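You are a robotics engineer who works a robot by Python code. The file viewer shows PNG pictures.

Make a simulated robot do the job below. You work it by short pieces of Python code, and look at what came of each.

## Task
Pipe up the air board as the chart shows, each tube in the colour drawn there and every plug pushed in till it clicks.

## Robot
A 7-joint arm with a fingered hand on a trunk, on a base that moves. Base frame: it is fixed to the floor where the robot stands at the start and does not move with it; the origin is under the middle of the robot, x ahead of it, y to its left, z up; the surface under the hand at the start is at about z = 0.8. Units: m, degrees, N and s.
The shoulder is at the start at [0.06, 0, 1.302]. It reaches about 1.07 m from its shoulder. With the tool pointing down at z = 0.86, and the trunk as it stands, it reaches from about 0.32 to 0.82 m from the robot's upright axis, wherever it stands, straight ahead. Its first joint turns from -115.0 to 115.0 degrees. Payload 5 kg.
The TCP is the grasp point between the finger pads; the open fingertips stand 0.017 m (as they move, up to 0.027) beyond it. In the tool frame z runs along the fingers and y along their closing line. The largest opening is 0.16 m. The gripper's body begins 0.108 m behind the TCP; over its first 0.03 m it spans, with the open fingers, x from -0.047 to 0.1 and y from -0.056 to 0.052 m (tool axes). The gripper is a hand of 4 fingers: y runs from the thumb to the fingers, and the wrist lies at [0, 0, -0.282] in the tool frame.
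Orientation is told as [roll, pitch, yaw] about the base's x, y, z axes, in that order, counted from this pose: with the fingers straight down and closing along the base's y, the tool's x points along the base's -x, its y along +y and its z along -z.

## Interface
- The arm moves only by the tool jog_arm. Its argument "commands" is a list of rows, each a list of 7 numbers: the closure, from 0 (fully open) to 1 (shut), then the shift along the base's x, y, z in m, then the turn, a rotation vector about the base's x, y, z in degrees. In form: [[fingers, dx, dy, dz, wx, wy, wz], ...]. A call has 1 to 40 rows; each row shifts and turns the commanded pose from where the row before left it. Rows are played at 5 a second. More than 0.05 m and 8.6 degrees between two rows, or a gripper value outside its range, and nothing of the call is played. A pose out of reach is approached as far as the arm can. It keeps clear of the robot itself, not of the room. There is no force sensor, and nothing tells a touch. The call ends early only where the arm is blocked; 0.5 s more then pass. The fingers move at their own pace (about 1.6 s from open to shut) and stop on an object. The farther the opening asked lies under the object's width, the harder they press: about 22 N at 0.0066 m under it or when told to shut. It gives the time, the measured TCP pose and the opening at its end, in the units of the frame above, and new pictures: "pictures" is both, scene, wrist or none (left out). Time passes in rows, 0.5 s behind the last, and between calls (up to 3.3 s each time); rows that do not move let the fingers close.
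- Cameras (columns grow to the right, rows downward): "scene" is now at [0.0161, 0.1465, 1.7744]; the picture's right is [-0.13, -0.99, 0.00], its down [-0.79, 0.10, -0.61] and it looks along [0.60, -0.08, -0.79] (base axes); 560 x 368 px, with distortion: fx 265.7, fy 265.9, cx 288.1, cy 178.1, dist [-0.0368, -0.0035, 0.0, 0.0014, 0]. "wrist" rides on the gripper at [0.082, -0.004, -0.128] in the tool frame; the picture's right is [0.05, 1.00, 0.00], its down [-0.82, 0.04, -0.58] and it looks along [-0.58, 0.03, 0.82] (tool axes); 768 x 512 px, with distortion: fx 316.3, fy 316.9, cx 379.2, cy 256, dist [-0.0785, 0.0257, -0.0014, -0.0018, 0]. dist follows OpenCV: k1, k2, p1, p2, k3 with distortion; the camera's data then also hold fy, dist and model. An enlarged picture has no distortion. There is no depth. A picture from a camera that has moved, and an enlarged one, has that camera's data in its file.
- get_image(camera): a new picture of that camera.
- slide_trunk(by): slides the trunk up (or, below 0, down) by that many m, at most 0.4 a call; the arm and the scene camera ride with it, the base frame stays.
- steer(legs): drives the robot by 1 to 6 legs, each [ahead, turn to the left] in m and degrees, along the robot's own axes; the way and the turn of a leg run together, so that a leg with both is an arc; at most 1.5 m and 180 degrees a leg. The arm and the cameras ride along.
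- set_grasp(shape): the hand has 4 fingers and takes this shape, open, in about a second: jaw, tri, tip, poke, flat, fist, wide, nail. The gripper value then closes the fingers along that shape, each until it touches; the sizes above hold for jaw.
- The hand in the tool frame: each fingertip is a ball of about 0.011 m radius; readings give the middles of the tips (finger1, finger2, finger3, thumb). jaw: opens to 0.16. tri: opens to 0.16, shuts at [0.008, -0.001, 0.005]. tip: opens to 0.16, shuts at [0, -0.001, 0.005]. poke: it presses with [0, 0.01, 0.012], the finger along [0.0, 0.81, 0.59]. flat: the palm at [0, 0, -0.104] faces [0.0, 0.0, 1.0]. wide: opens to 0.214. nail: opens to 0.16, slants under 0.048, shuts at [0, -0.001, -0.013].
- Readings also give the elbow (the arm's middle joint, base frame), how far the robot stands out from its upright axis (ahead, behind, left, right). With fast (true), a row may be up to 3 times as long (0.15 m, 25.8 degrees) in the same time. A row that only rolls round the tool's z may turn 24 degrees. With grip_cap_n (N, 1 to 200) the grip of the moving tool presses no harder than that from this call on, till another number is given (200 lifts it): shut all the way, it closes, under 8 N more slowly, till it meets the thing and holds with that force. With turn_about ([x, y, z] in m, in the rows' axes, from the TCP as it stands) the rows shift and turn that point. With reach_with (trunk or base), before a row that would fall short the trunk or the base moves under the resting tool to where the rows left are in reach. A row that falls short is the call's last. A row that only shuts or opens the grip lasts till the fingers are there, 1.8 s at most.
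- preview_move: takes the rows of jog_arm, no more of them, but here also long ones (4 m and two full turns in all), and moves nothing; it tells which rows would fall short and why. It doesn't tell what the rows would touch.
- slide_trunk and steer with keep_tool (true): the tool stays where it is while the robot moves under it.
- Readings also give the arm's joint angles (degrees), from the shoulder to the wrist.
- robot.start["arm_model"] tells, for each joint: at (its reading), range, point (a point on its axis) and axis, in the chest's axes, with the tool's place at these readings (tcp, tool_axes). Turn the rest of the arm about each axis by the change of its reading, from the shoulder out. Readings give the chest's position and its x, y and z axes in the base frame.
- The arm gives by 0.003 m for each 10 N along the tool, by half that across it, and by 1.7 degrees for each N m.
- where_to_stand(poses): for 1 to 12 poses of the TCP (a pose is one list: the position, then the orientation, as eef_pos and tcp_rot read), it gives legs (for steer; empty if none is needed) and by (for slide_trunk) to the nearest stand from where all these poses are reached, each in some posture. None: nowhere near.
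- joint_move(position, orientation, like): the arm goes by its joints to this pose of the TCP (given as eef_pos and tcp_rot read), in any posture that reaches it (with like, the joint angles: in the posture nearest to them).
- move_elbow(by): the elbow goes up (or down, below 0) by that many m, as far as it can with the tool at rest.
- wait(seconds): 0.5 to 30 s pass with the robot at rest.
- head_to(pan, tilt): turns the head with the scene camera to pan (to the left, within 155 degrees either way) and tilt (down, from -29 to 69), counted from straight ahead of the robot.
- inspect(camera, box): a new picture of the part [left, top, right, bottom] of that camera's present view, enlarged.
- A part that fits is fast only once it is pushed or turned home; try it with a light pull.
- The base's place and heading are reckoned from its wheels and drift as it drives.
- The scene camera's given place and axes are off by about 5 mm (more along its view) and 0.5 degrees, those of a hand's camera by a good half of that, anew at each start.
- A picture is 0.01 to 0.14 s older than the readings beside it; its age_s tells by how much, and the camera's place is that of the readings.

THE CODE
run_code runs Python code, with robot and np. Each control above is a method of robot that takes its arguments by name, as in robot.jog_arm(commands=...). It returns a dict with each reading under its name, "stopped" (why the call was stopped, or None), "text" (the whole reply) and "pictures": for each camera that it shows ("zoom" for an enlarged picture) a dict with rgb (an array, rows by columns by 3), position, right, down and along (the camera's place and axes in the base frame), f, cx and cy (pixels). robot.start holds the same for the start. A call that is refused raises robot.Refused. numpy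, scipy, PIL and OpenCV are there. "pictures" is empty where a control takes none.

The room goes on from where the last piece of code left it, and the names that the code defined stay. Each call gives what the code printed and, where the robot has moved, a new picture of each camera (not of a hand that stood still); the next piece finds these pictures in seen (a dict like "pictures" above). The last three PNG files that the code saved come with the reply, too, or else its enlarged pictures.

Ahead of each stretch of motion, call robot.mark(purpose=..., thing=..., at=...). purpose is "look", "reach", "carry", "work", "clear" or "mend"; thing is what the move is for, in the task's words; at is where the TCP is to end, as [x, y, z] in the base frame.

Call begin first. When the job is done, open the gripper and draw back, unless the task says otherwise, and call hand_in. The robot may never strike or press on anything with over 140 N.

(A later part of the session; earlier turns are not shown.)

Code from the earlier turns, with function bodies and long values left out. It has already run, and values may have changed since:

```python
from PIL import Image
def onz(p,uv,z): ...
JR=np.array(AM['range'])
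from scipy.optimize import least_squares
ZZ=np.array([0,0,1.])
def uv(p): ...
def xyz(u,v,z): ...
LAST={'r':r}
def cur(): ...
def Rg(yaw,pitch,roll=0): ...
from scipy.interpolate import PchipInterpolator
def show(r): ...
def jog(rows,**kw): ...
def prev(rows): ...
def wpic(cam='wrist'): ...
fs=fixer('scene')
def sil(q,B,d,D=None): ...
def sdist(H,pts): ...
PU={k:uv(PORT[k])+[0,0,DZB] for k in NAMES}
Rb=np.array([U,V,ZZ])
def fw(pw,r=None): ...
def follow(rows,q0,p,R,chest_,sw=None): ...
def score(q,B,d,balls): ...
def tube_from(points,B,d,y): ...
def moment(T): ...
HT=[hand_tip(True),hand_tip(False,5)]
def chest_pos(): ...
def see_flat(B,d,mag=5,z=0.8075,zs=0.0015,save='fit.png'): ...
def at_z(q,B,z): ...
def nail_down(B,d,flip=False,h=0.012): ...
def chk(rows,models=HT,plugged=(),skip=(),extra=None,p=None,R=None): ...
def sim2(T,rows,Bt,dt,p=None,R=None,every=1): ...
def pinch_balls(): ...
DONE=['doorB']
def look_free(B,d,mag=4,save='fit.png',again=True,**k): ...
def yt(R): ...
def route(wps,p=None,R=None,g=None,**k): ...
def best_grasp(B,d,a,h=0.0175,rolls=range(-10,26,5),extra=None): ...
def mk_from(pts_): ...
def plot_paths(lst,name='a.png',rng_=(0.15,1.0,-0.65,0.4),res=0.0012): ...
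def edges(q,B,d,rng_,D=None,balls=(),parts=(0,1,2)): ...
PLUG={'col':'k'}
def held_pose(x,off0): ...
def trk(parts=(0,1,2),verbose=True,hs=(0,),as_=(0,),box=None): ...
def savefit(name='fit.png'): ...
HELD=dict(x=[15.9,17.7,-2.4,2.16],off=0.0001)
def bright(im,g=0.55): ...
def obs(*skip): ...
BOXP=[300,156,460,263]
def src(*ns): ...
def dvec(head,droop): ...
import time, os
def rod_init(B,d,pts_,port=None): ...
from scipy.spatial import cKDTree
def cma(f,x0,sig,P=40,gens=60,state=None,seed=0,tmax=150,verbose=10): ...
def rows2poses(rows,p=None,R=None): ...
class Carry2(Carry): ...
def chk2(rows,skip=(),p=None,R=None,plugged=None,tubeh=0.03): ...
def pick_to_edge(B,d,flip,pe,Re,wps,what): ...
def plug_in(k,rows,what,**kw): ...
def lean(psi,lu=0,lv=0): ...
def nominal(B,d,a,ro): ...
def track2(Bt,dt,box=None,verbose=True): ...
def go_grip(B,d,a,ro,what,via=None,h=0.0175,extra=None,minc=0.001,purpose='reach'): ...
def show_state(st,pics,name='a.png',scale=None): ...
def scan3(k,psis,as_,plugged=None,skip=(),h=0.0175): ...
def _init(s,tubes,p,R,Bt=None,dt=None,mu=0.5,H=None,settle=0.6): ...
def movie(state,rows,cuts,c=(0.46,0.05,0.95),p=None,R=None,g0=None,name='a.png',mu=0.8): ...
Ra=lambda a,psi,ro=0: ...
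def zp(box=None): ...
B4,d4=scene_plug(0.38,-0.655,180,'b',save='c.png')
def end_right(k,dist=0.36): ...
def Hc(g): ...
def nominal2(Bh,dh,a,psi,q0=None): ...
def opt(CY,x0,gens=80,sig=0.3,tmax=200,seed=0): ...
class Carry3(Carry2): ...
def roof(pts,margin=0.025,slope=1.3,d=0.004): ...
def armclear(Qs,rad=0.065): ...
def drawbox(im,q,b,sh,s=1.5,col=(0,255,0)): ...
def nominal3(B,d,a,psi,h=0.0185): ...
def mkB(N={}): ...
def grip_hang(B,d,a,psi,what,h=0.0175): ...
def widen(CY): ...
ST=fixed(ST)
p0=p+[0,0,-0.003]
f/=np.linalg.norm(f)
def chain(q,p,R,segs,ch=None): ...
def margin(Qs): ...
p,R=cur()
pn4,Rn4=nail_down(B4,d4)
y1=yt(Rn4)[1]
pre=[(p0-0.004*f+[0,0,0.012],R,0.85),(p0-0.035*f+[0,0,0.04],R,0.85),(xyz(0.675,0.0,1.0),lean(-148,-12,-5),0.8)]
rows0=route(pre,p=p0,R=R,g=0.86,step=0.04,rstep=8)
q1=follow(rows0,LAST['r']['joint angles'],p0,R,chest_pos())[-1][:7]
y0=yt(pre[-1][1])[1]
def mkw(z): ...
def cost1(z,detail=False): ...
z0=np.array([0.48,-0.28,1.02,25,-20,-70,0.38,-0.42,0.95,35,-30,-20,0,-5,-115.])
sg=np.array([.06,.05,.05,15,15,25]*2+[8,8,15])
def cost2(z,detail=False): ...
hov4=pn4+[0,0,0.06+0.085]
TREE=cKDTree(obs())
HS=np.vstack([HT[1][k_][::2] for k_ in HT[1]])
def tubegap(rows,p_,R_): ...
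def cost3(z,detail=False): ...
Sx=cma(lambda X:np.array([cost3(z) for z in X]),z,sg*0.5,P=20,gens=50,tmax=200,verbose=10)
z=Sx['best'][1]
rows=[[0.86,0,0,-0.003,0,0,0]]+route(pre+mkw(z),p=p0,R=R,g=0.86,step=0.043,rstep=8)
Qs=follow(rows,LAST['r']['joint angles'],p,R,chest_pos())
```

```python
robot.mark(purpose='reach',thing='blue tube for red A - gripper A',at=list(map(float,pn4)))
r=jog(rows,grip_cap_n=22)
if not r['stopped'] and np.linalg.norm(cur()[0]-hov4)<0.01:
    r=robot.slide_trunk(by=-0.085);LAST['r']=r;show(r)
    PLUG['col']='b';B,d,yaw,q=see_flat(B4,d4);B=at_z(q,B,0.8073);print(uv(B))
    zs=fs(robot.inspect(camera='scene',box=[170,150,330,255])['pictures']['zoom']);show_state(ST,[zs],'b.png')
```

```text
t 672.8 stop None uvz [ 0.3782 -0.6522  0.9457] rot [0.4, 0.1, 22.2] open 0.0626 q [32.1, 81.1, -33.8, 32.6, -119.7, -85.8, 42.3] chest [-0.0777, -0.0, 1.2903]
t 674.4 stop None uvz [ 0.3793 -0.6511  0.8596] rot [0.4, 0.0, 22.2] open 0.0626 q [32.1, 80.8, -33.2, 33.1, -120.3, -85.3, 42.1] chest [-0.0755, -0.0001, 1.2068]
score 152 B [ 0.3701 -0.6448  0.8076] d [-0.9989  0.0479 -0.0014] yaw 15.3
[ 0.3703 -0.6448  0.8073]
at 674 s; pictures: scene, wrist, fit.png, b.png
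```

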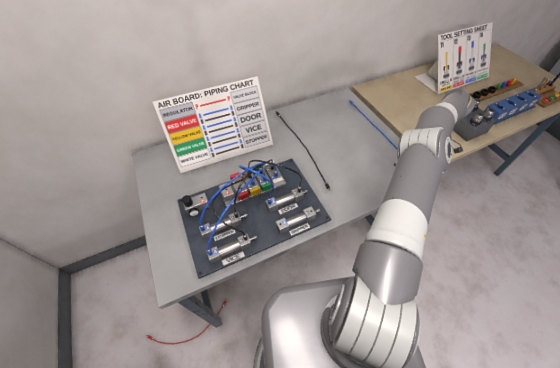

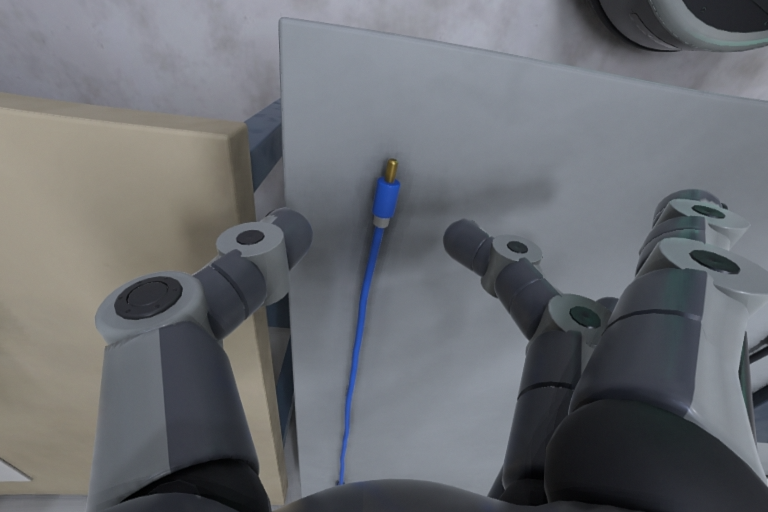

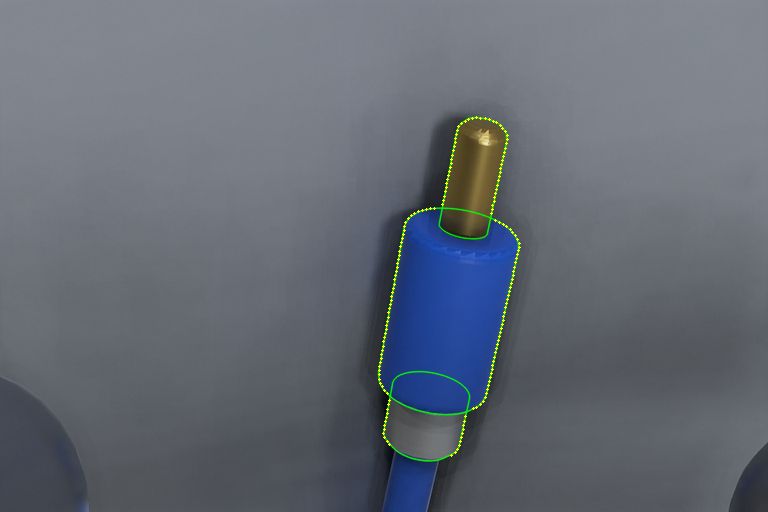

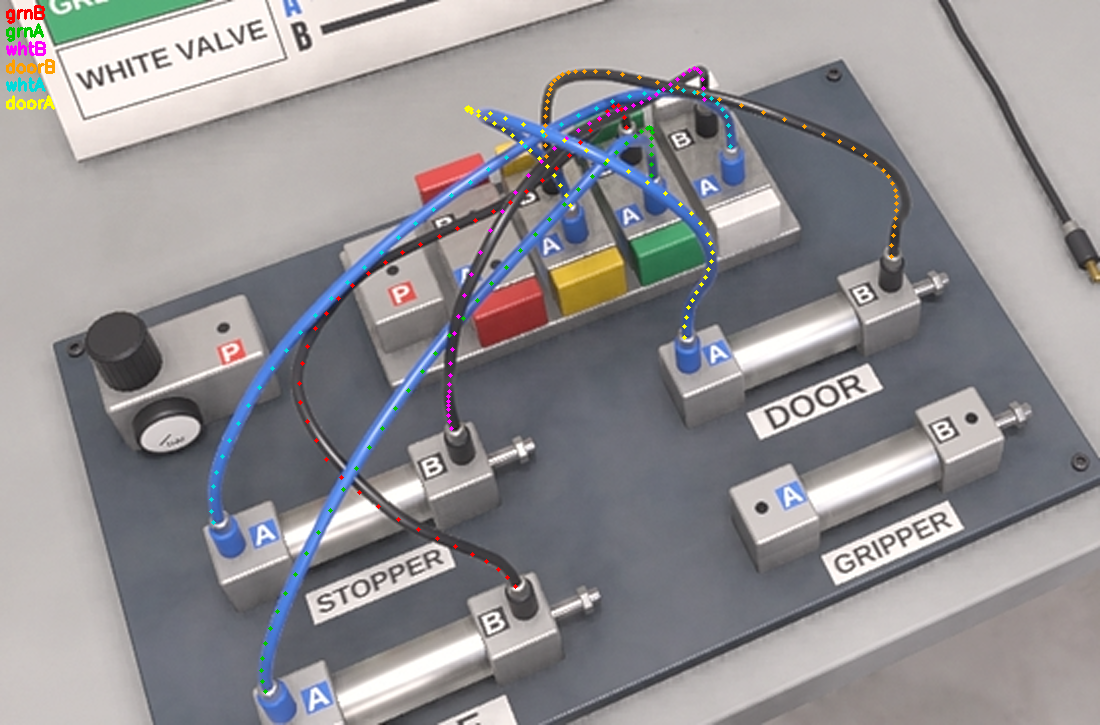

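```python
Re=Rg(6,0);pe=xyz(0.215,-0.54,0.794)
ok=pick_to_edge(B,d,False,pe,Re,[(xyz(0.31,-0.59,0.824),Rg(8,0),1)],'blue tube for red A - gripper A');print(ok)
if ok:
    res=look_free(xyz(0.216,-0.533,0.76),dvec(-17,33))
```

```text
8 rows: every row is in reach
fingertips at the last pose, as now bent (base frame): [[0.498, -0.384, 0.811], [0.536, -0.41, 0.79], [0.556, -0.369, 0.81], [0.582, -0.58, 0.791]]
t 677.2 stop None uvz [ 0.377  -0.6445  0.8183] rot [0.2, 0.2, 15.3] open 0.0524 q [31.1, 83.7, -34.5, 34.2, -119.6, -81.1, 46.9] chest [-0.0756, -0.0001, 1.2068]
score 139 B [ 0.3686 -0.6447  0.809 ] d [-0.999   0.0448 -0.0002] yaw 15.4
change [-0.7322 -0.1644  0.    ]
t 680.0 stop None uvz [ 0.3796 -0.6437  0.7978] rot [-0.6, -0.2, 15.3] open 0.011 q [30.7, 85.3, -35.0, 34.3, -119.5, -78.3, 45.7] chest [-0.0759, 0.0004, 1.2068]
[[0.0001, 0.0142, -0.0117], [-0.0009, -0.018, -0.0138]]
t 681.0 stop None uvz [ 0.3802 -0.6439  0.8196] rot [-0.5, -0.1, 15.2] open 0.0087 q [30.0, 82.8, -35.3, 36.6, -119.3, -79.2, 45.4] chest [-0.0754, -0.0001, 1.2067]
8 rows: every row is in reach
fingertips at the last pose, as now bent (base frame): [[0.331, -0.349, 0.792], [0.37, -0.433, 0.806], [0.391, -0.343, 0.792], [0.373, -0.465, 0.808]]
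7 9 10 10 8 6 22 25 ('f3', 'table')
t 683.5 stop None uvz [ 0.2158 -0.5392  0.7938] rot [0.0, -0.1, 5.7] open 0.0086 q [23.7, 64.3, -35.8, 90.3, -116.1, -50.0, 14.3] chest [-0.0755, -0.0, 1.207]
True
score 141 B [ 0.2195 -0.542   0.7515] yaw 6.4 droop 33.1
at 686 s; pictures: scene, wrist, fit.png
```

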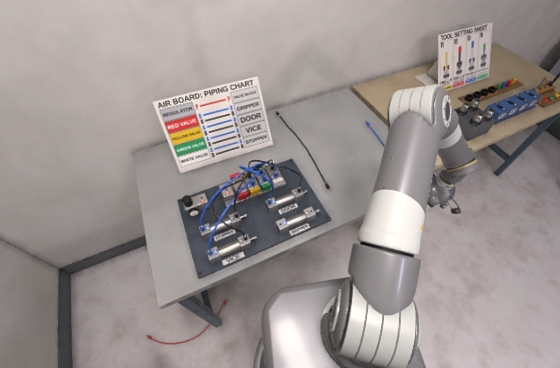

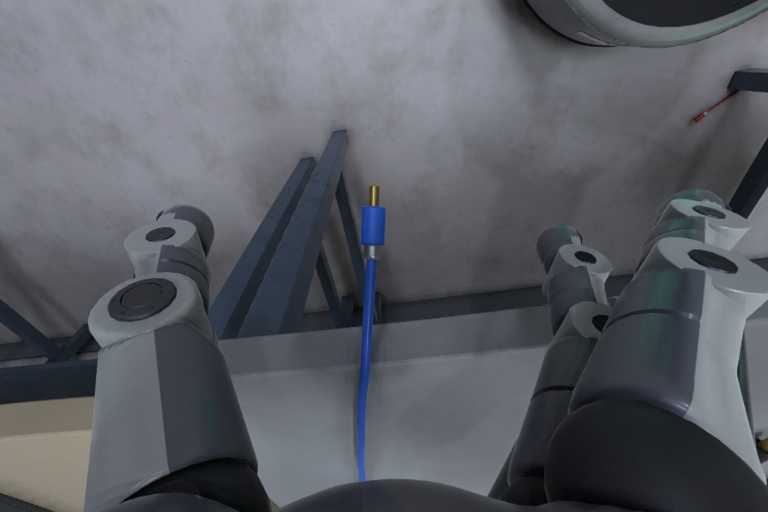

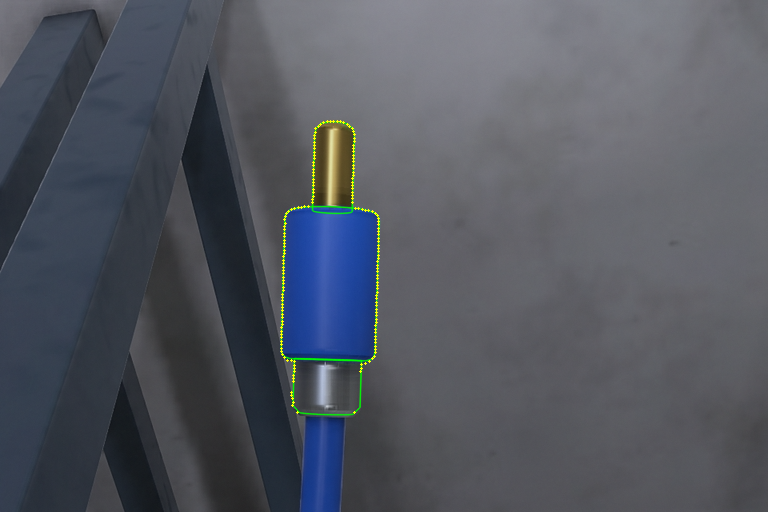

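```python
B,d=res[0],res[1]
for a in (22,25): best_grasp(B,d,a,rolls=range(10,36,5))
print('gripA');scan3('gripA',list(range(0,71,10)),(18,24,30),plugged=DONE)
w=fw(wpic());print([uv(onz(w,np.array(c,float),0.803)).round(3) for c in((363,400),(361,440),(363,478))])
lay=np.array([(0.26,-0.55,0.783),(0.305,-0.56,0.803),(0.42,-0.585,0.803),(0.58,-0.62,0.803),(0.72,-0.645,0.807)])
X0=rod_init(uv(B),Rb@d,lay)[0];N=nominal(B,d,23,25);print(N['q0'].round(0))
def end_right2(k,dist=0.36):
    def f(X):
        return np.maximum(dist-np.linalg.norm(X[:,-1,:2]-PU[k][:2],axis=1),0)*700+np.maximum(X[:,-1,1]+0.3,0)*700+(np.maximum(0.37-X[:,8:,0],0)).sum(1)*300
    return f
CY=widen(Carry2('gripA',X0,16,25,K=4,psir=(10,45),endcost=end_right2('gripA'),wsoft=4.,**N));CY.wcross=0;CY.gates=()
x0=CY.line([(0.28,-0.46,0.84,6,41,15),(0.33,-0.34,0.90,7,35,25),(0.36,-0.21,0.94,5,22,30),(0.375,-0.08,0.93,-6,12,28)]);x=opt(CY,x0,gens=100)
```

```text
a 22 [(np.float64(-4.7), 10), (np.float64(-1.1), 15), (np.float64(3.0), 20), (np.float64(7.9), 25), (np.float64(10.4), 30), (np.float64(5.9), 35)]
a 25 [(np.float64(-3.2), 10), (np.float64(1.3), 15), (np.float64(6.2), 20), (np.float64(11.2), 25), (np.float64(14.9), 30), (np.float64(10.3), 35)]
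gripA
   0  |   8.7 f3    plug vice    8 grnB |   8.1 f3    plug vice    5 grnB |   7.2 f3    plug vice    2 grnB
  10  |  -0.3 f3    plug vice   -2 grnB |   2.0 f3    plug vice   -1 grnB |   4.6 f3    plug vice    0 grnB
  20  |  12.2 f3    plug vice   15 grnB |  13.4 f3    plug vice   18 grnB |  15.1 f3    plug vice   20 grnB
  30  |  23.4 f3    plug vice   37 grnB |  24.9 f3    plug vice   39 grnB |  26.7 f3    plug vice   39 grnB
  40  |  35.3 f3    viceB       43 door |  37.8 f3    viceB       53 grnB |  40.5 f3    viceB       54 grnB
  50  |  42.6 f2    plate       37 door |  42.5 f2    plate       50 door |  42.3 f2    plate       61 door
  60  |  42.6 f2    plate       31 door |  42.5 f2    plate       43 door |  42.3 f2    plate       50 door
  70  |  42.6 f2    plate       25 door |  42.5 f2    plate       33 door |  42.3 f2    plate       39 door
[array([ 0.336, -0.569,  0.803]), array([ 0.396, -0.583,  0.803]), array([ 0.478, -0.598,  0.803])]
[  31.   94.  -34.   28. -126. -113.   57.]
40 19.39 21.52 s 0.56 | 80 17.61 17.73 s 0.16 | {'rate': 0.0, 'len': 5.6, 'joints': 0.4, 'rigid': 0.0, 'soft': 0.0, 'hinge': 0.2, 'other': 11.2, 'hand': 0.0, 'cross': 0.0, 'end': 0.0, 'psi': 0.0}
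hinge 4 3 4 4 4 3 2 1 1 0 -1 -2 -3 -4 -4 -5 -4 -4 -3 -3
other -3 -5 -9 -12 -14 -15 -15 -16 -17 -18 -19 -19 -20 -20 -21 -21 -17 -17 -17 -16
rigid 17 5 11 16 26 39 50 50 50 50 41 38 34 22 15 11
soft 35 35 35 35 35 35 35 35 35 35 35 35 35 35 35 35
tube-hand 29 30 32 33 34 34 34 34 34 35 35 35 35 35 35 35
tube-tube 50 50 50 50 50 50 50 50 50 50 50 50 50 48 40 36 37 37 37 37
q min [ -12.   26.  -33.   33. -126. -113.  -59.] max [ 30.  92.  -8. 145. -64. -25.  53.] end [-12.  26.  -8. 145. -64. -25. -59.] psi 35 length 0.59 end [ 0.544 -0.405  0.803]
[[ 0.27 -0.44  0.81 12.74 51.63 33.78]
 [ 0.31 -0.32  0.86 14.08 44.54 41.75]
 [ 0.33 -0.19  0.89 21.97 33.81 40.23]
 [ 0.36 -0.08  0.89 20.6  11.97 35.35]]
cost 17.5
at 686 s; pictures: a.png
```

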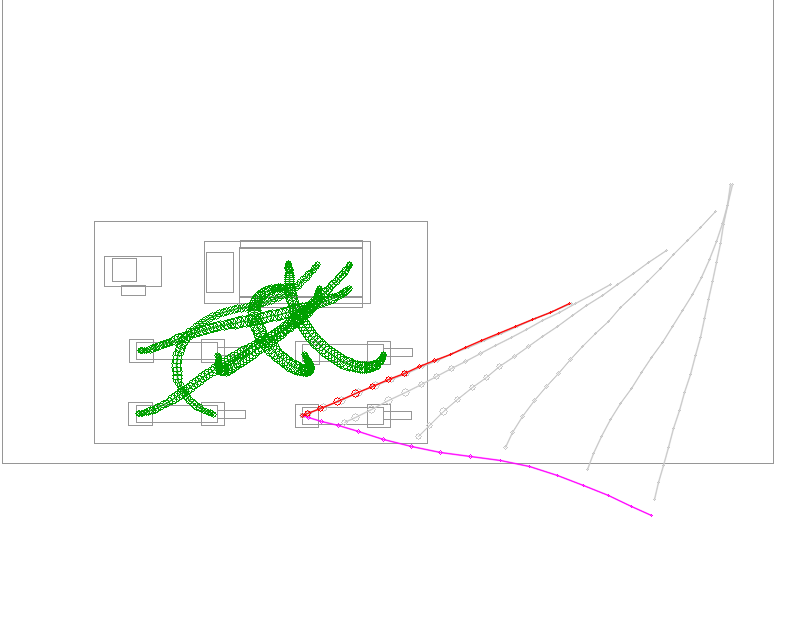

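```python
g=go_grip(B,d,22,27,'blue plug for gripper A, end-on');print(g,HELD.get('x'),HELD.get('off'))
```

```text
9 rows: every row is in reach
fingertips at the last pose, as now bent (base frame): [[0.336, -0.357, 0.841], [0.357, -0.37, 0.796], [0.378, -0.328, 0.809], [0.421, -0.526, 0.728]]
25 28 30 29 26 19 13 9 9 ('f3', 'table')
t 688.6 stop None uvz [ 0.2346 -0.5474  0.7656] rot [25.8, 29.1, 35.3] open 0.0405 q [34.3, 98.5, -33.0, 18.5, -123.3, -121.7, 61.4] chest [-0.0755, -0.0002, 1.207]
t 689.2 sc 106 a 21.3 skew -0.2 h 18.38 off -0.35 y 1.97 open 0.0257
t 690.8 stop None uvz [ 0.2347 -0.5473  0.7657] rot [26.0, 29.0, 35.3] open 0.0084 q [34.3, 98.4, -33.0, 18.5, -123.2, -121.7, 61.3] chest [-0.0755, -0.0001, 1.207]
t 690.8 sc 11 n [9, 7, 3] h 16.98 a 52.3 skew -1.4 y 1.25
(array([ 0.3748, -0.4523,  0.759 ]), array([-0.9284, -0.356 , -0.1064])) [16.9802 52.3058 -1.4024  1.255 ] -5.49459006466897e-05
at 691 s; pictures: scene, wrist, fit.png
```

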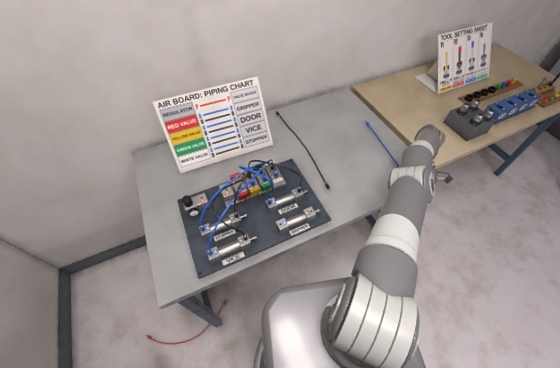

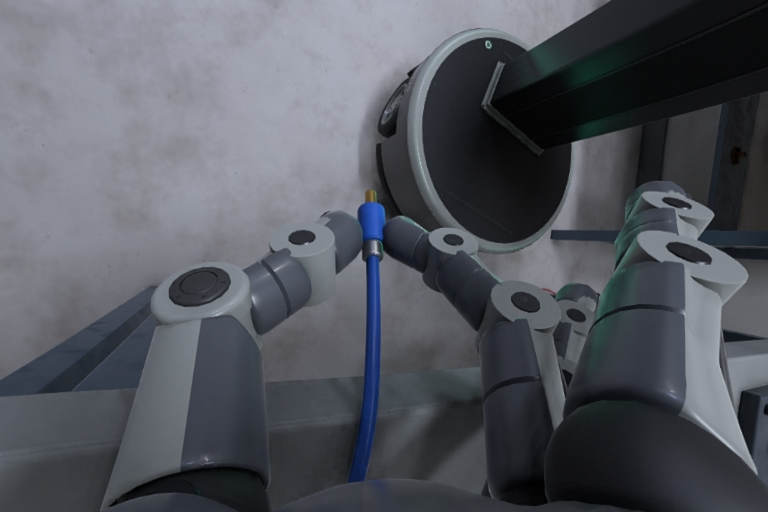

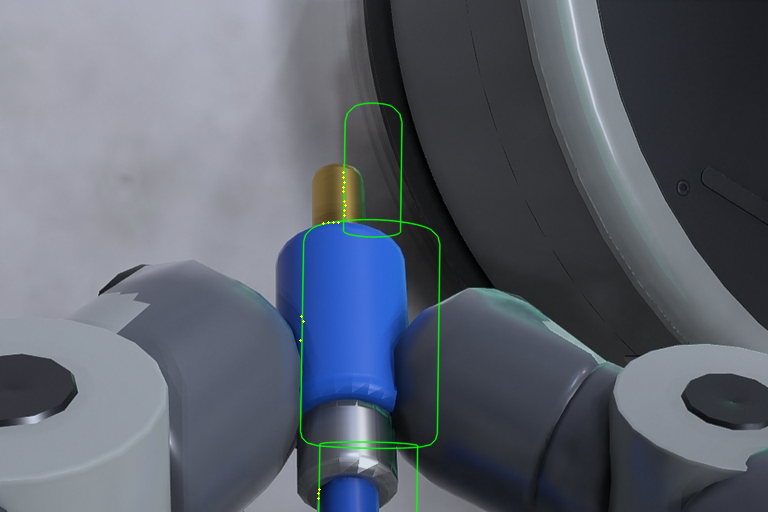

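```python
HELD['x']=[17.2,21.5,-1.5,-1.3];HELD['off']=0.0002;trk(hs=(0,0.8),as_=(0,3));savefit()
r=robot.wait(seconds=0.5) if False else None
q=HELD['q'];p,R=cur();Bt,dt,B_,d_,q,s,off=track2(HELD['Bt'],HELD['dt']);print(LAST['r']['opening'],LAST['r']['fingertips'])
```

```text
t 690.8 sc 67 n [34, 40, 18] h 17.86 a 21.2 skew -3.3 y -1.27
t 690.8 sc 66 a 21.0 skew -3.3 h 17.73 off 0.48 y -1.27 open 0.0084
0.0084 [[0.03, 0.112, -0.0045], [0.0004, 0.0107, 0.0057], [-0.0308, 0.1094, -0.0018], [0.0007, -0.0187, 0.0039]]
at 691 s; pictures: fit.png
```

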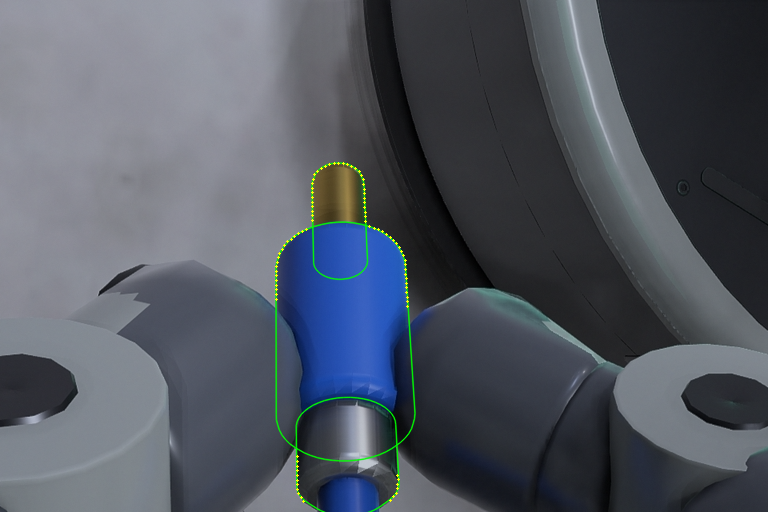

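```python
def trk(parts=(0,1,2),verbose=True,hs=(0,),as_=(0,),box=None):
    """HELD: x=[h mm,a,skew,y mm], off; the plug's axis is kept on the pinch line"""
    q=fw(robot.inspect(camera='wrist',box=box or BOXP)['pictures']['zoom']);p,R=cur();balls=pinch_balls();x0=np.array(HELD['x'],float);best=None
    def W(x): b,dd=held_pose(x,HELD['off']);return p+R@b,R@dd
    for dy in(0,1.4,-1.4,2.8,-2.8):
      if best is not None and best[0]>(45 if 0 in parts else 30): break
      for dh in hs:
       for da in as_:
        x=x0+[dh,da,0,dy];xp=x0+[0,0,0,dy]
        for rg in (0.001,0.0005,0.0003):
            E_=edges(q,*W(x),rg,None,balls,parts)
            def f(y):
                Hs=sil(q,*W(y));return np.concatenate([sdist(Hs[j],p_) for j,p_ in E_ if len(p_)]+[(y-xp)/[3,5,3,1.5]])
            x=least_squares(f,x+1e-3,loss='cauchy',diff_step=None,x_scale=[1,2,2,1]).x
        s=score(q,*W(x),balls)
        if best is None or s>best[0]+(2 if dy else 0): best=(s,x,E_)
    s,x,E_=best;HELD['x']=x;B,d=W(x);q['E']=E_;HELD.update(q=q,B=B,d=d,s=s);HELD['Bt'],HELD['dt']=held_pose(x,HELD['off'])
    if verbose: print('t %.1f sc %.0f n %s h %.2f a %.1f skew %.1f y %.2f'%(LAST['r']['clock'],s,[len(p_) for j,p_ in E_],*x))
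    return B,d
HELD['off']=0.0004;B,d=trk()
lay=np.array([(0.26,-0.552,0.783),(0.305,-0.562,0.803),(0.42,-0.588,0.803),(0.58,-0.617,0.803),(0.72,-0.64,0.807)])
X0=rod_init(uv(B),Rb@d,lay)[0]
CY=widen(Carry2('gripA',X0,17,38,K=4,psir=(32,46),endcost=end_right2('gripA'),wsoft=4.));CY.wcross=0;CY.gates=((4,np.array([0.255,-0.45,0.83]),0.015),(12,np.array([0.355,-0.11,0.92]),0.02))
x=opt(CY,x,gens=100,sig=0.15);rows=CY.rows(x);P_=sim2(mk_from(lay),rows,HELD['Bt'],HELD['dt'])
print(robot.preview_move(commands=rows+[[1,-0.006,0,0,0,-3,0],[1,0,0,-0.03,0,0,0]])['text']);chk2(rows);chk(rows,extra=obs(),plugged=DONE)
```

```text
t 690.8 sc 65 n [33, 41, 18] h 17.71 a 21.1 skew -3.3 y -1.28
40 17.18 17.46 s 0.37 | 80 17.00 17.02 s 0.09 | {'rate': 0.0, 'len': 5.8, 'joints': 0.0, 'rigid': 0.0, 'soft': 0.0, 'hinge': 0.1, 'other': 11.0, 'hand': 0.0, 'cross': 0.0, 'end': 0.0, 'psi': 0.0}
hinge 4 4 3 4 4 3 2 2 1 1 1 0 -1 -2 -3 -4 -4 -3 -3 -3 -3
other -3 -4 -5 -7 -11 -12 -13 -14 -15 -16 -17 -19 -19 -20 -20 -21 -21 -17 -17 -17 -17
rigid 16 9 11 18 22 31 44 50 50 50 50 47 42 39 26 16 11
soft 35 35 35 35 35 35 35 35 35 35 35 35 35 35 35 35 35
tube-hand 28 28 28 30 31 30 29 31 33 33 33 34 34 34 34 34 34
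tube-tube 50 50 50 50 50 50 50 50 50 50 50 50 50 50 45 39 36 37 37 37 37
q min [ -16.   27.  -34.   25. -125. -133.  -42.] max [ 32.  95. -12. 143. -77. -26.  57.] end [-16.  27. -12. 143. -77. -26. -42.] psi 33 length 0.61 end [ 0.544 -0.405  0.803]
[[ 0.25 -0.48  0.81  8.75 54.92 29.31]
 [ 0.29 -0.36  0.86 20.95 51.7  42.78]
 [ 0.32 -0.22  0.9  27.62 34.27 38.99]
 [ 0.36 -0.09  0.9  20.77 14.16 33.2 ]]
cost 16.9
hinge mNm [ 4.  5.  5.  5.  6.  4.  3.  2.  1.  1.  0. -0. -1. -2. -3. -3. -4. -4.]
other [ -3.  -4.  -6.  -8. -10. -12. -12. -13. -14. -16. -16. -17. -18. -18. -19. -19. -19. -18.]
end [ 0.529 -0.405  0.807] [ 0.35 -0.92 -0.17] top [ 0.396 -0.057  0.955]
every row is in reach
fingertips at the last pose, as now bent (base frame): [[0.243, 0.16, 0.861], [0.341, 0.121, 0.861], [0.281, 0.202, 0.882], [0.364, 0.102, 0.862]]
 rigid 11 6 5 13 20 31 44 59 74 87 68 53 50 49 45 33 29 ('thumb', 'table')
10 4 3 10 16 26 39 55 70 83 66 51 47 46 43 32 28 ('thumb', 'table')
at 691 s; pictures: scene, wrist, a.png
```

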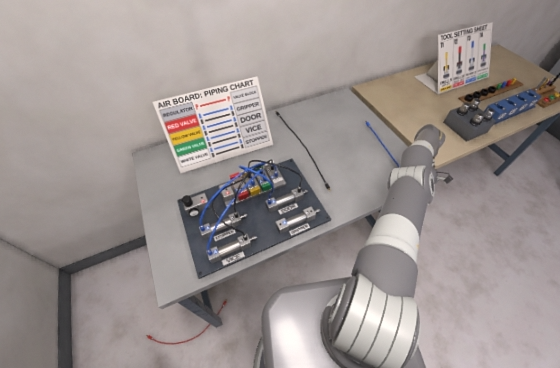

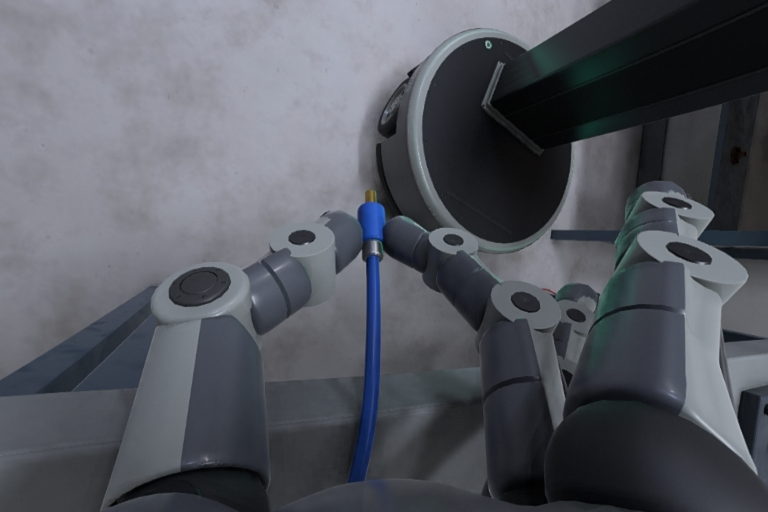

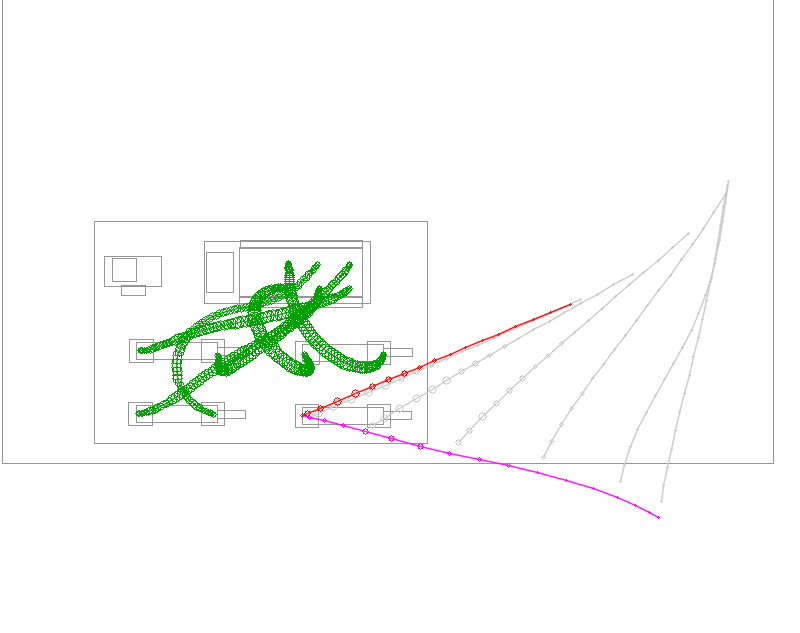

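```python
rows=CY.rows(x);rows[0][3]+=0.005;rows[1][3]+=0.007
for i in(5,6,7,8): rows[i][3]-=0.003
A_=np.array(rows);t=prev(rows);c=chk2(rows);print(np.linalg.norm(A_[:,1:4],axis=1).max())
if 'every row' in t and c>0.009 and np.linalg.norm(A_[:,1:4],axis=1).max()<0.05:
    PLUG['col']='b';ok=plug_in('gripA',rows,'blue plug into gripper A');print(ok,DONE)
```

```text
17 rows: every row is in reach
fingertips at the last pose, as now bent (base frame): [[0.248, 0.16, 0.897], [0.347, 0.121, 0.891], [0.288, 0.202, 0.915], [0.37, 0.102, 0.892]]
 rigid 12 11 16 24 32 39 50 62 74 87 68 53 50 49 45 33 29 ('thumb', 'table')
0.04619189811635747
t 694.6 stop None uvz [ 0.371  -0.0022  0.8963] rot [3.3, -20.6, 49.5] open 0.0083 q [-14.1, 26.2, -9.8, 143.0, -78.8, -24.2, -41.1] chest [-0.0757, 0.0003, 1.2064]
t 694.6 sc 50 n [33, 38, 14] h 16.62 a 20.6 skew -2.4 y -1.29
seen ['gripA', 'gripB'] shift [-0.83 -0.99  0.54] sd [0.16 0.2  0.29] chi 0.8
tip-hole fwd 1.07 left 1.73 up 11.25 | tilt pin fwd 0.2 left 0.7 | gap 24.15
t 698.5 sc 30 n [30, 35, 8] h 14.80 a 17.2 skew -0.2 y -1.65
tip-hole fwd 1.80 left -0.12 up 3.75 | tilt pin fwd 3.9 left 2.4 | gap 16.61
t 703.0 sc 3 n [0, 5, 0] h 11.88 a 17.3 skew 0.1 y 2.40
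tip-hole fwd -0.48 left 4.50 up 6.03 | tilt pin fwd 1.1 left 1.4 | gap 18.93
lost sight of the plug
False ['doorB', 'grnB', 'viceB', 'viceA', 'whtB', 'stopB', 'whtA', 'grnA', 'stopA', 'doorA', 'yelA', 'yelB']
at 703 s; pictures: scene, wrist, fit.png
```

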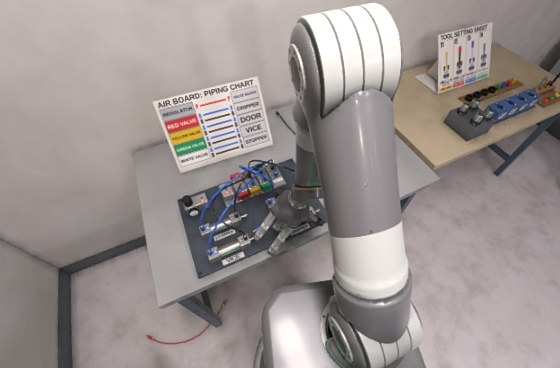

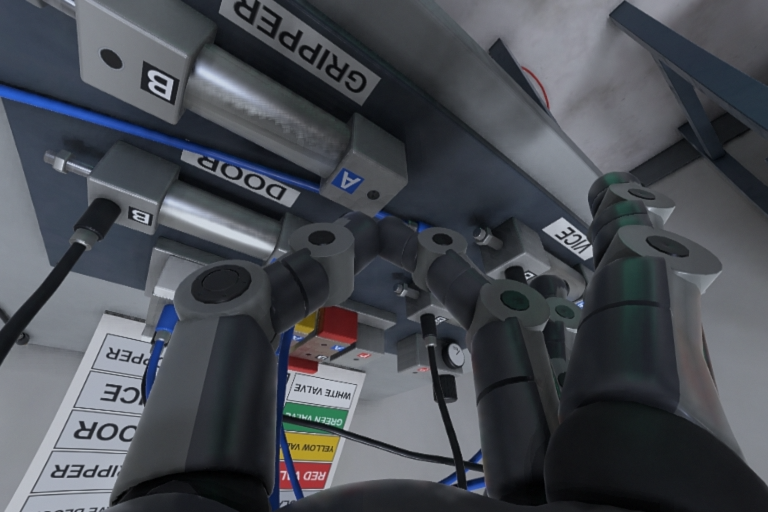

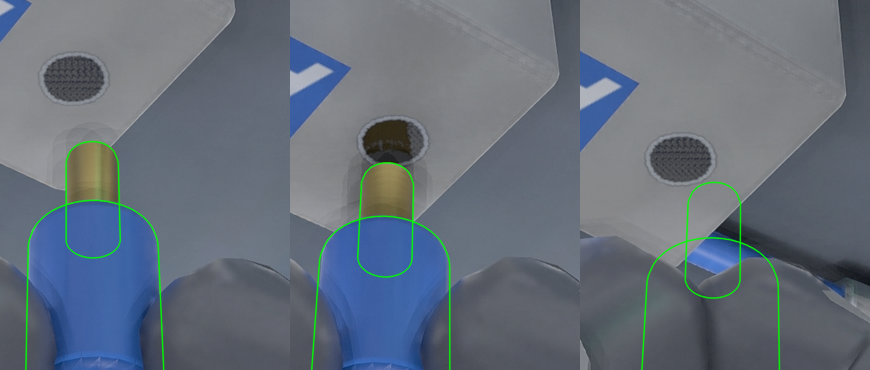

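```python
w=fw(wpic());z=robot.inspect(camera='wrist',box=[330,170,480,270])['pictures']['zoom'];Image.fromarray(bright(z['rgb'],0.6)).save('a.png')
zs=fs(robot.inspect(camera='scene',box=[220,110,460,268])['pictures']['zoom']);Image.fromarray(zs['rgb']).resize((1120,736)).save('b.png')
print([uv(onz(w,np.array(c,float),0.816)).round(3) for c in((3,92),(100,120),(200,152),(300,183),(385,215),(425,226))]);print(LAST['r']['text'])
t0=time.time();trk();print(time.time()-t0)
```

```text
[array([ 0.453, -0.186,  0.816]), array([ 0.443, -0.145,  0.816]), array([ 0.434, -0.093,  0.816]), array([ 0.422, -0.031,  0.816]), array([0.415, 0.033, 0.816]), array([0.407, 0.066, 0.816])]
clock: 703.0
eef_pos: [0.3553, 0.1109, 0.8859]
tcp_rot: [1.4, -18.3, 50.2]
opening: 0.0
shape: tip
fingertips: [[0.0299, 0.1058, -0.0003], [0.0003, 0.0057, 0.0061], [-0.0303, 0.1003, 0.0007], [0.0009, -0.0106, 0.003]]
joint angles: [-16.0, 27.4, -9.8, 142.6, -76.3, -20.7, -44.1]
elbow: [0.1872, 0.0527, 1.5351]
joints allow a turn about the tool's z of: [360.0, -200.0]
trunk travel left (down, up): [-0.815, 0.175]
robot x, y, heading: [-0.0756, 0.0037, 0.0]
stands out: [0.486, 0.302, 0.345, 0.345]
chest position: [-0.0754, -0.0001, 1.2064]
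chest axes: [[1.0, 0.0012, -0.0002], [-0.0012, 1.0, 0.0002], [0.0002, -0.0002, 1.0]]
head pan, tilt: [-7.5, 52.6]
t 703.0 sc 4 n [0, 8, 0] h 12.03 a 15.2 skew 0.9 y 4.91
5.5979835987091064
at 704 s; pictures: a.png, b.png
```

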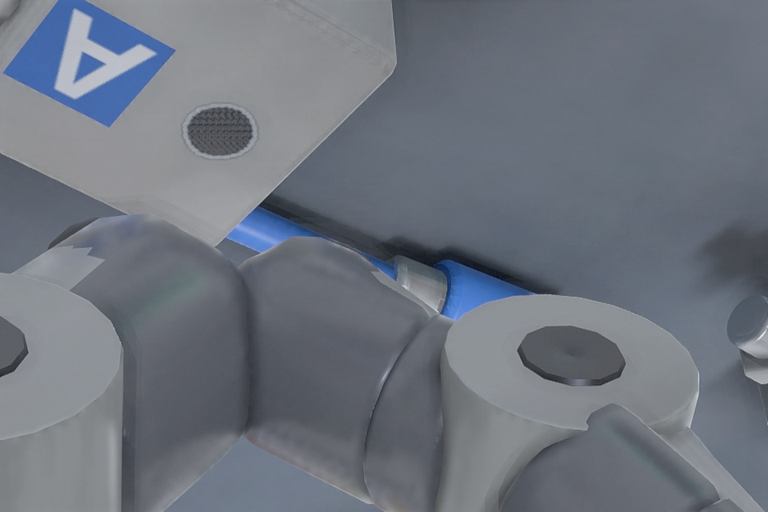

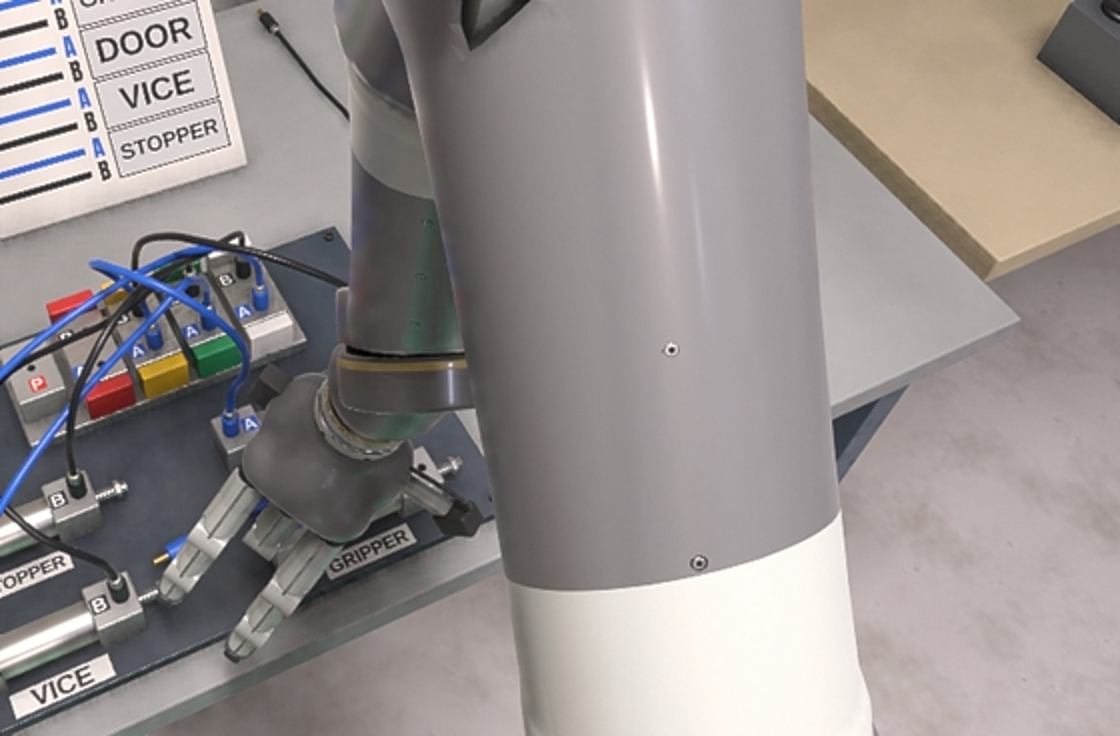

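```python
p,R=cur();Bf=xyz(0.512,-0.425,0.8073);df=-xyz(np.cos(np.radians(104)),np.sin(np.radians(104)),0);pn,Rn=nail_down(Bf,df);hov=pn+[0,0,0.075]
rows=route([(xyz(0.36,-0.05,0.915),lean(35,10,12),0.85),(xyz(0.385,-0.22,0.92),lean(55,3,5),0.65),(hov,Rn,0.6)],step=0.04,rstep=8);t=prev(rows);c=chk(rows,extra=obs(),plugged=DONE);print(follow(rows,LAST['r']['joint angles'],p,R,chest_pos()).round(0)[::4])
if 'every row' in t and c>0.01:
    robot.mark(purpose='mend',thing='take the dropped blue tube by its other plug',at=list(map(float,pn)));r=jog(rows,grip_cap_n=12)
```

```text
14 rows: every row is in reach
fingertips at the last pose, as now bent (base frame): [[0.545, -0.316, 0.869], [0.606, -0.242, 0.867], [0.515, -0.264, 0.868], [0.621, -0.233, 0.87]]
31 46 50 51 54 68 68 80 94 87 79 70 60 56 ('thumb', 'gripA')
[[ -14.   25.  -10.  142.  -93.  -21.  -30.    1.]
 [ -12.   29.  -26.  128. -127.  -38.  -14.    1.]
 [  -3.   41.  -27.  106. -136.  -47.  -29.    1.]
 [   8.   57.  -21.   77. -141.  -58.  -48.    1.]]
t 707.3 stop None uvz [ 0.5048 -0.4164  0.8724] rot [0.0, -0.5, 122.1] open 0.0619 q [7.2, 60.0, -23.7, 73.1, -137.1, -61.4, -51.9] chest [-0.0756, 0.0001, 1.2067]
at 707 s; pictures: scene, wrist
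```

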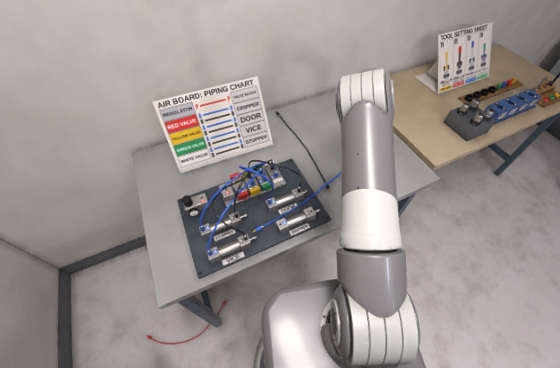

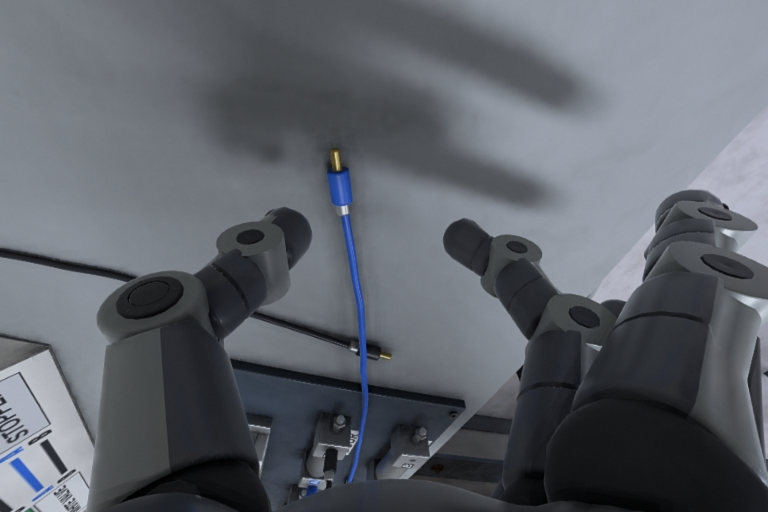

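```python
w=fw(wpic());B0=onz(w,np.array([338.,168.]),0.8073);E0=onz(w,np.array([343.,210.]),0.8073);d0=(B0-E0)/np.linalg.norm(B0-E0)
PLUG['col']='b';B,d,yaw,q=see_flat(B0,d0);B=at_z(q,B,0.8073);print(uv(B))
lay=np.array([uv(onz(w,np.array(c,float),z_)) for c,z_ in(((348,240),0.803),((358,300),0.806),((363,350),0.817),((365,400),0.818),((358,450),0.816))]+[(0.422,-0.031,0.816),(0.412,0.045,0.818)]);print(lay.round(3))
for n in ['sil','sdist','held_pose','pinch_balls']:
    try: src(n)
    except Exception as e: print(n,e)
import os;print(os.cpu_count(),os.getloadavg())
```

```text
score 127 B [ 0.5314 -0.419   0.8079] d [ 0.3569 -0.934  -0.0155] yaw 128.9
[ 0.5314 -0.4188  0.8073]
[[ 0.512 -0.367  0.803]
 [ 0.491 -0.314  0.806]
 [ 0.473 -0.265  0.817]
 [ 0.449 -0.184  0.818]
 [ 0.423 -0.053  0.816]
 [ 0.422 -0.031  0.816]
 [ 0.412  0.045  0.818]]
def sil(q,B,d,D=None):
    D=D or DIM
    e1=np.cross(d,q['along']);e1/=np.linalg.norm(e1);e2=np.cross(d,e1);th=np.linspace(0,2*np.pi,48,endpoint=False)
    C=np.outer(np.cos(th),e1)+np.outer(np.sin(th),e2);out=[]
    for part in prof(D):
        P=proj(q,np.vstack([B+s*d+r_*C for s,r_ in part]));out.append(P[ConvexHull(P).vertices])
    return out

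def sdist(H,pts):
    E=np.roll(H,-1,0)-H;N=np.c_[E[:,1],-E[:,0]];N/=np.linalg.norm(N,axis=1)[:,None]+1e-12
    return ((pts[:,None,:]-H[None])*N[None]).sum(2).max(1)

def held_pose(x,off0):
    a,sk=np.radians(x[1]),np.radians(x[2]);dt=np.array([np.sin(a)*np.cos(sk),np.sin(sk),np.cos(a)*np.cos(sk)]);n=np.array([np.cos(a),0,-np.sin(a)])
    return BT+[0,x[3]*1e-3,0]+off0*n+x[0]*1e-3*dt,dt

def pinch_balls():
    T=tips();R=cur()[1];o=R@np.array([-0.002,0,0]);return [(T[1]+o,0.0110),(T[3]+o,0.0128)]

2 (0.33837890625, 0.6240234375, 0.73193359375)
at 707 s; pictures: fit.png
```

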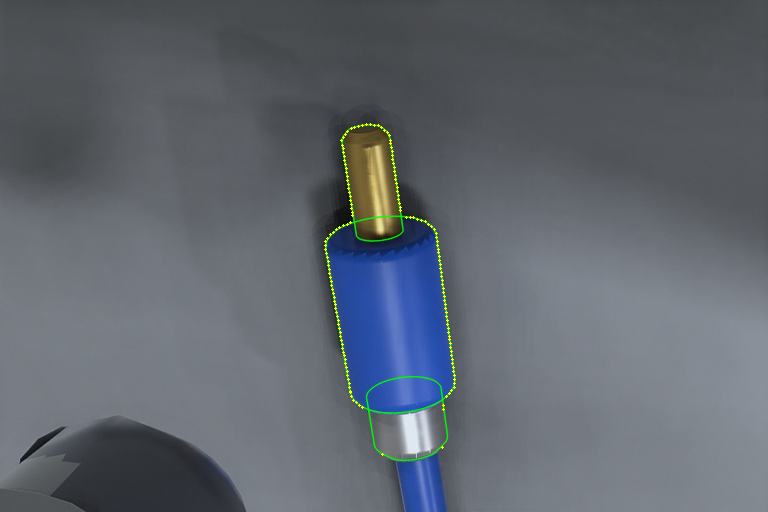

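```python
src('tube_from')
def drag_sim(keys,B,d,lay):
    T=tube_from(np.array(lay),uv(B),Rb@d,np.cross(Rb@d,ZZ));K=np.array([np.r_[uv(B),np.degrees(np.arctan2(-(Rb@d)[1],-(Rb@d)[0]))]]+list(keys),float);t_=np.r_[0,np.cumsum(np.linalg.norm(np.diff(K[:,:3],axis=0),axis=1))];f=PchipInterpolator(t_,K);n=int(t_[-1]/0.03)+1;Ms=[];sn=[]
    for s in np.linspace(0,t_[-1],n+1)[1:]:
        k=f(s);dd=-np.array([np.cos(np.radians(k[3])),np.sin(np.radians(k[3])),0]);T.go(k[:3],dd,np.cross(dd,ZZ),0.2);Ms.append(moment(T)[1:3]);sn.append(T.pts())
    T.rest(0.5);print('M',(np.abs(np.array(Ms)).max(0)*1e3).round(0),'end',T.end()[0].round(3));return T.pts(),sn
PA,sn=drag_sim([(0.535,-0.43,0.83,111),(0.55,-0.52,0.83,95),(0.48,-0.62,0.83,60),(0.35,-0.65,0.83,30),(0.205,-0.64,0.807,15)],B,d,lay)
PB,sn2=drag_sim([(0.535,-0.43,0.83,111),(0.60,-0.47,0.86,115),(0.60,-0.53,0.86,80),(0.45,-0.55,0.84,30),(0.205,-0.52,0.807,8)],B,d,lay)
plot_paths([(s_,(200,200,200)) for s_ in sn[::3]]+[(PA,(255,0,0)),(PB,(0,0,255))],name='a.png',rng_=(0.05,1.0,-0.75,0.45),res=0.0015)
```

```text
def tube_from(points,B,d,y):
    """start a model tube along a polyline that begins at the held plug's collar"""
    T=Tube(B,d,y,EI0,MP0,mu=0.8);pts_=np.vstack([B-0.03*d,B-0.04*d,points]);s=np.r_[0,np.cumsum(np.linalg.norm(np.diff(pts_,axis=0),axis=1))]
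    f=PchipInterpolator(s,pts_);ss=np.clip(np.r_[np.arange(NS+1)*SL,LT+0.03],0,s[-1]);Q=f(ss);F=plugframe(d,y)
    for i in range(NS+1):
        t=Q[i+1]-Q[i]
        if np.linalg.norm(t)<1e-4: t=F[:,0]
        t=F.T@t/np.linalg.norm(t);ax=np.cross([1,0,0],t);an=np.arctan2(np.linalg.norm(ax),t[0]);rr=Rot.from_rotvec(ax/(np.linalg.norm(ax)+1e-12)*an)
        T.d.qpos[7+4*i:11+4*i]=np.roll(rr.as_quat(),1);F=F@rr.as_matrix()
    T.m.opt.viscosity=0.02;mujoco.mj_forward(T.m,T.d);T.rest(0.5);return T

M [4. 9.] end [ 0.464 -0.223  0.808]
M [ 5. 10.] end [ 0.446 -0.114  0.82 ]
at 707 s; pictures: a.png
```

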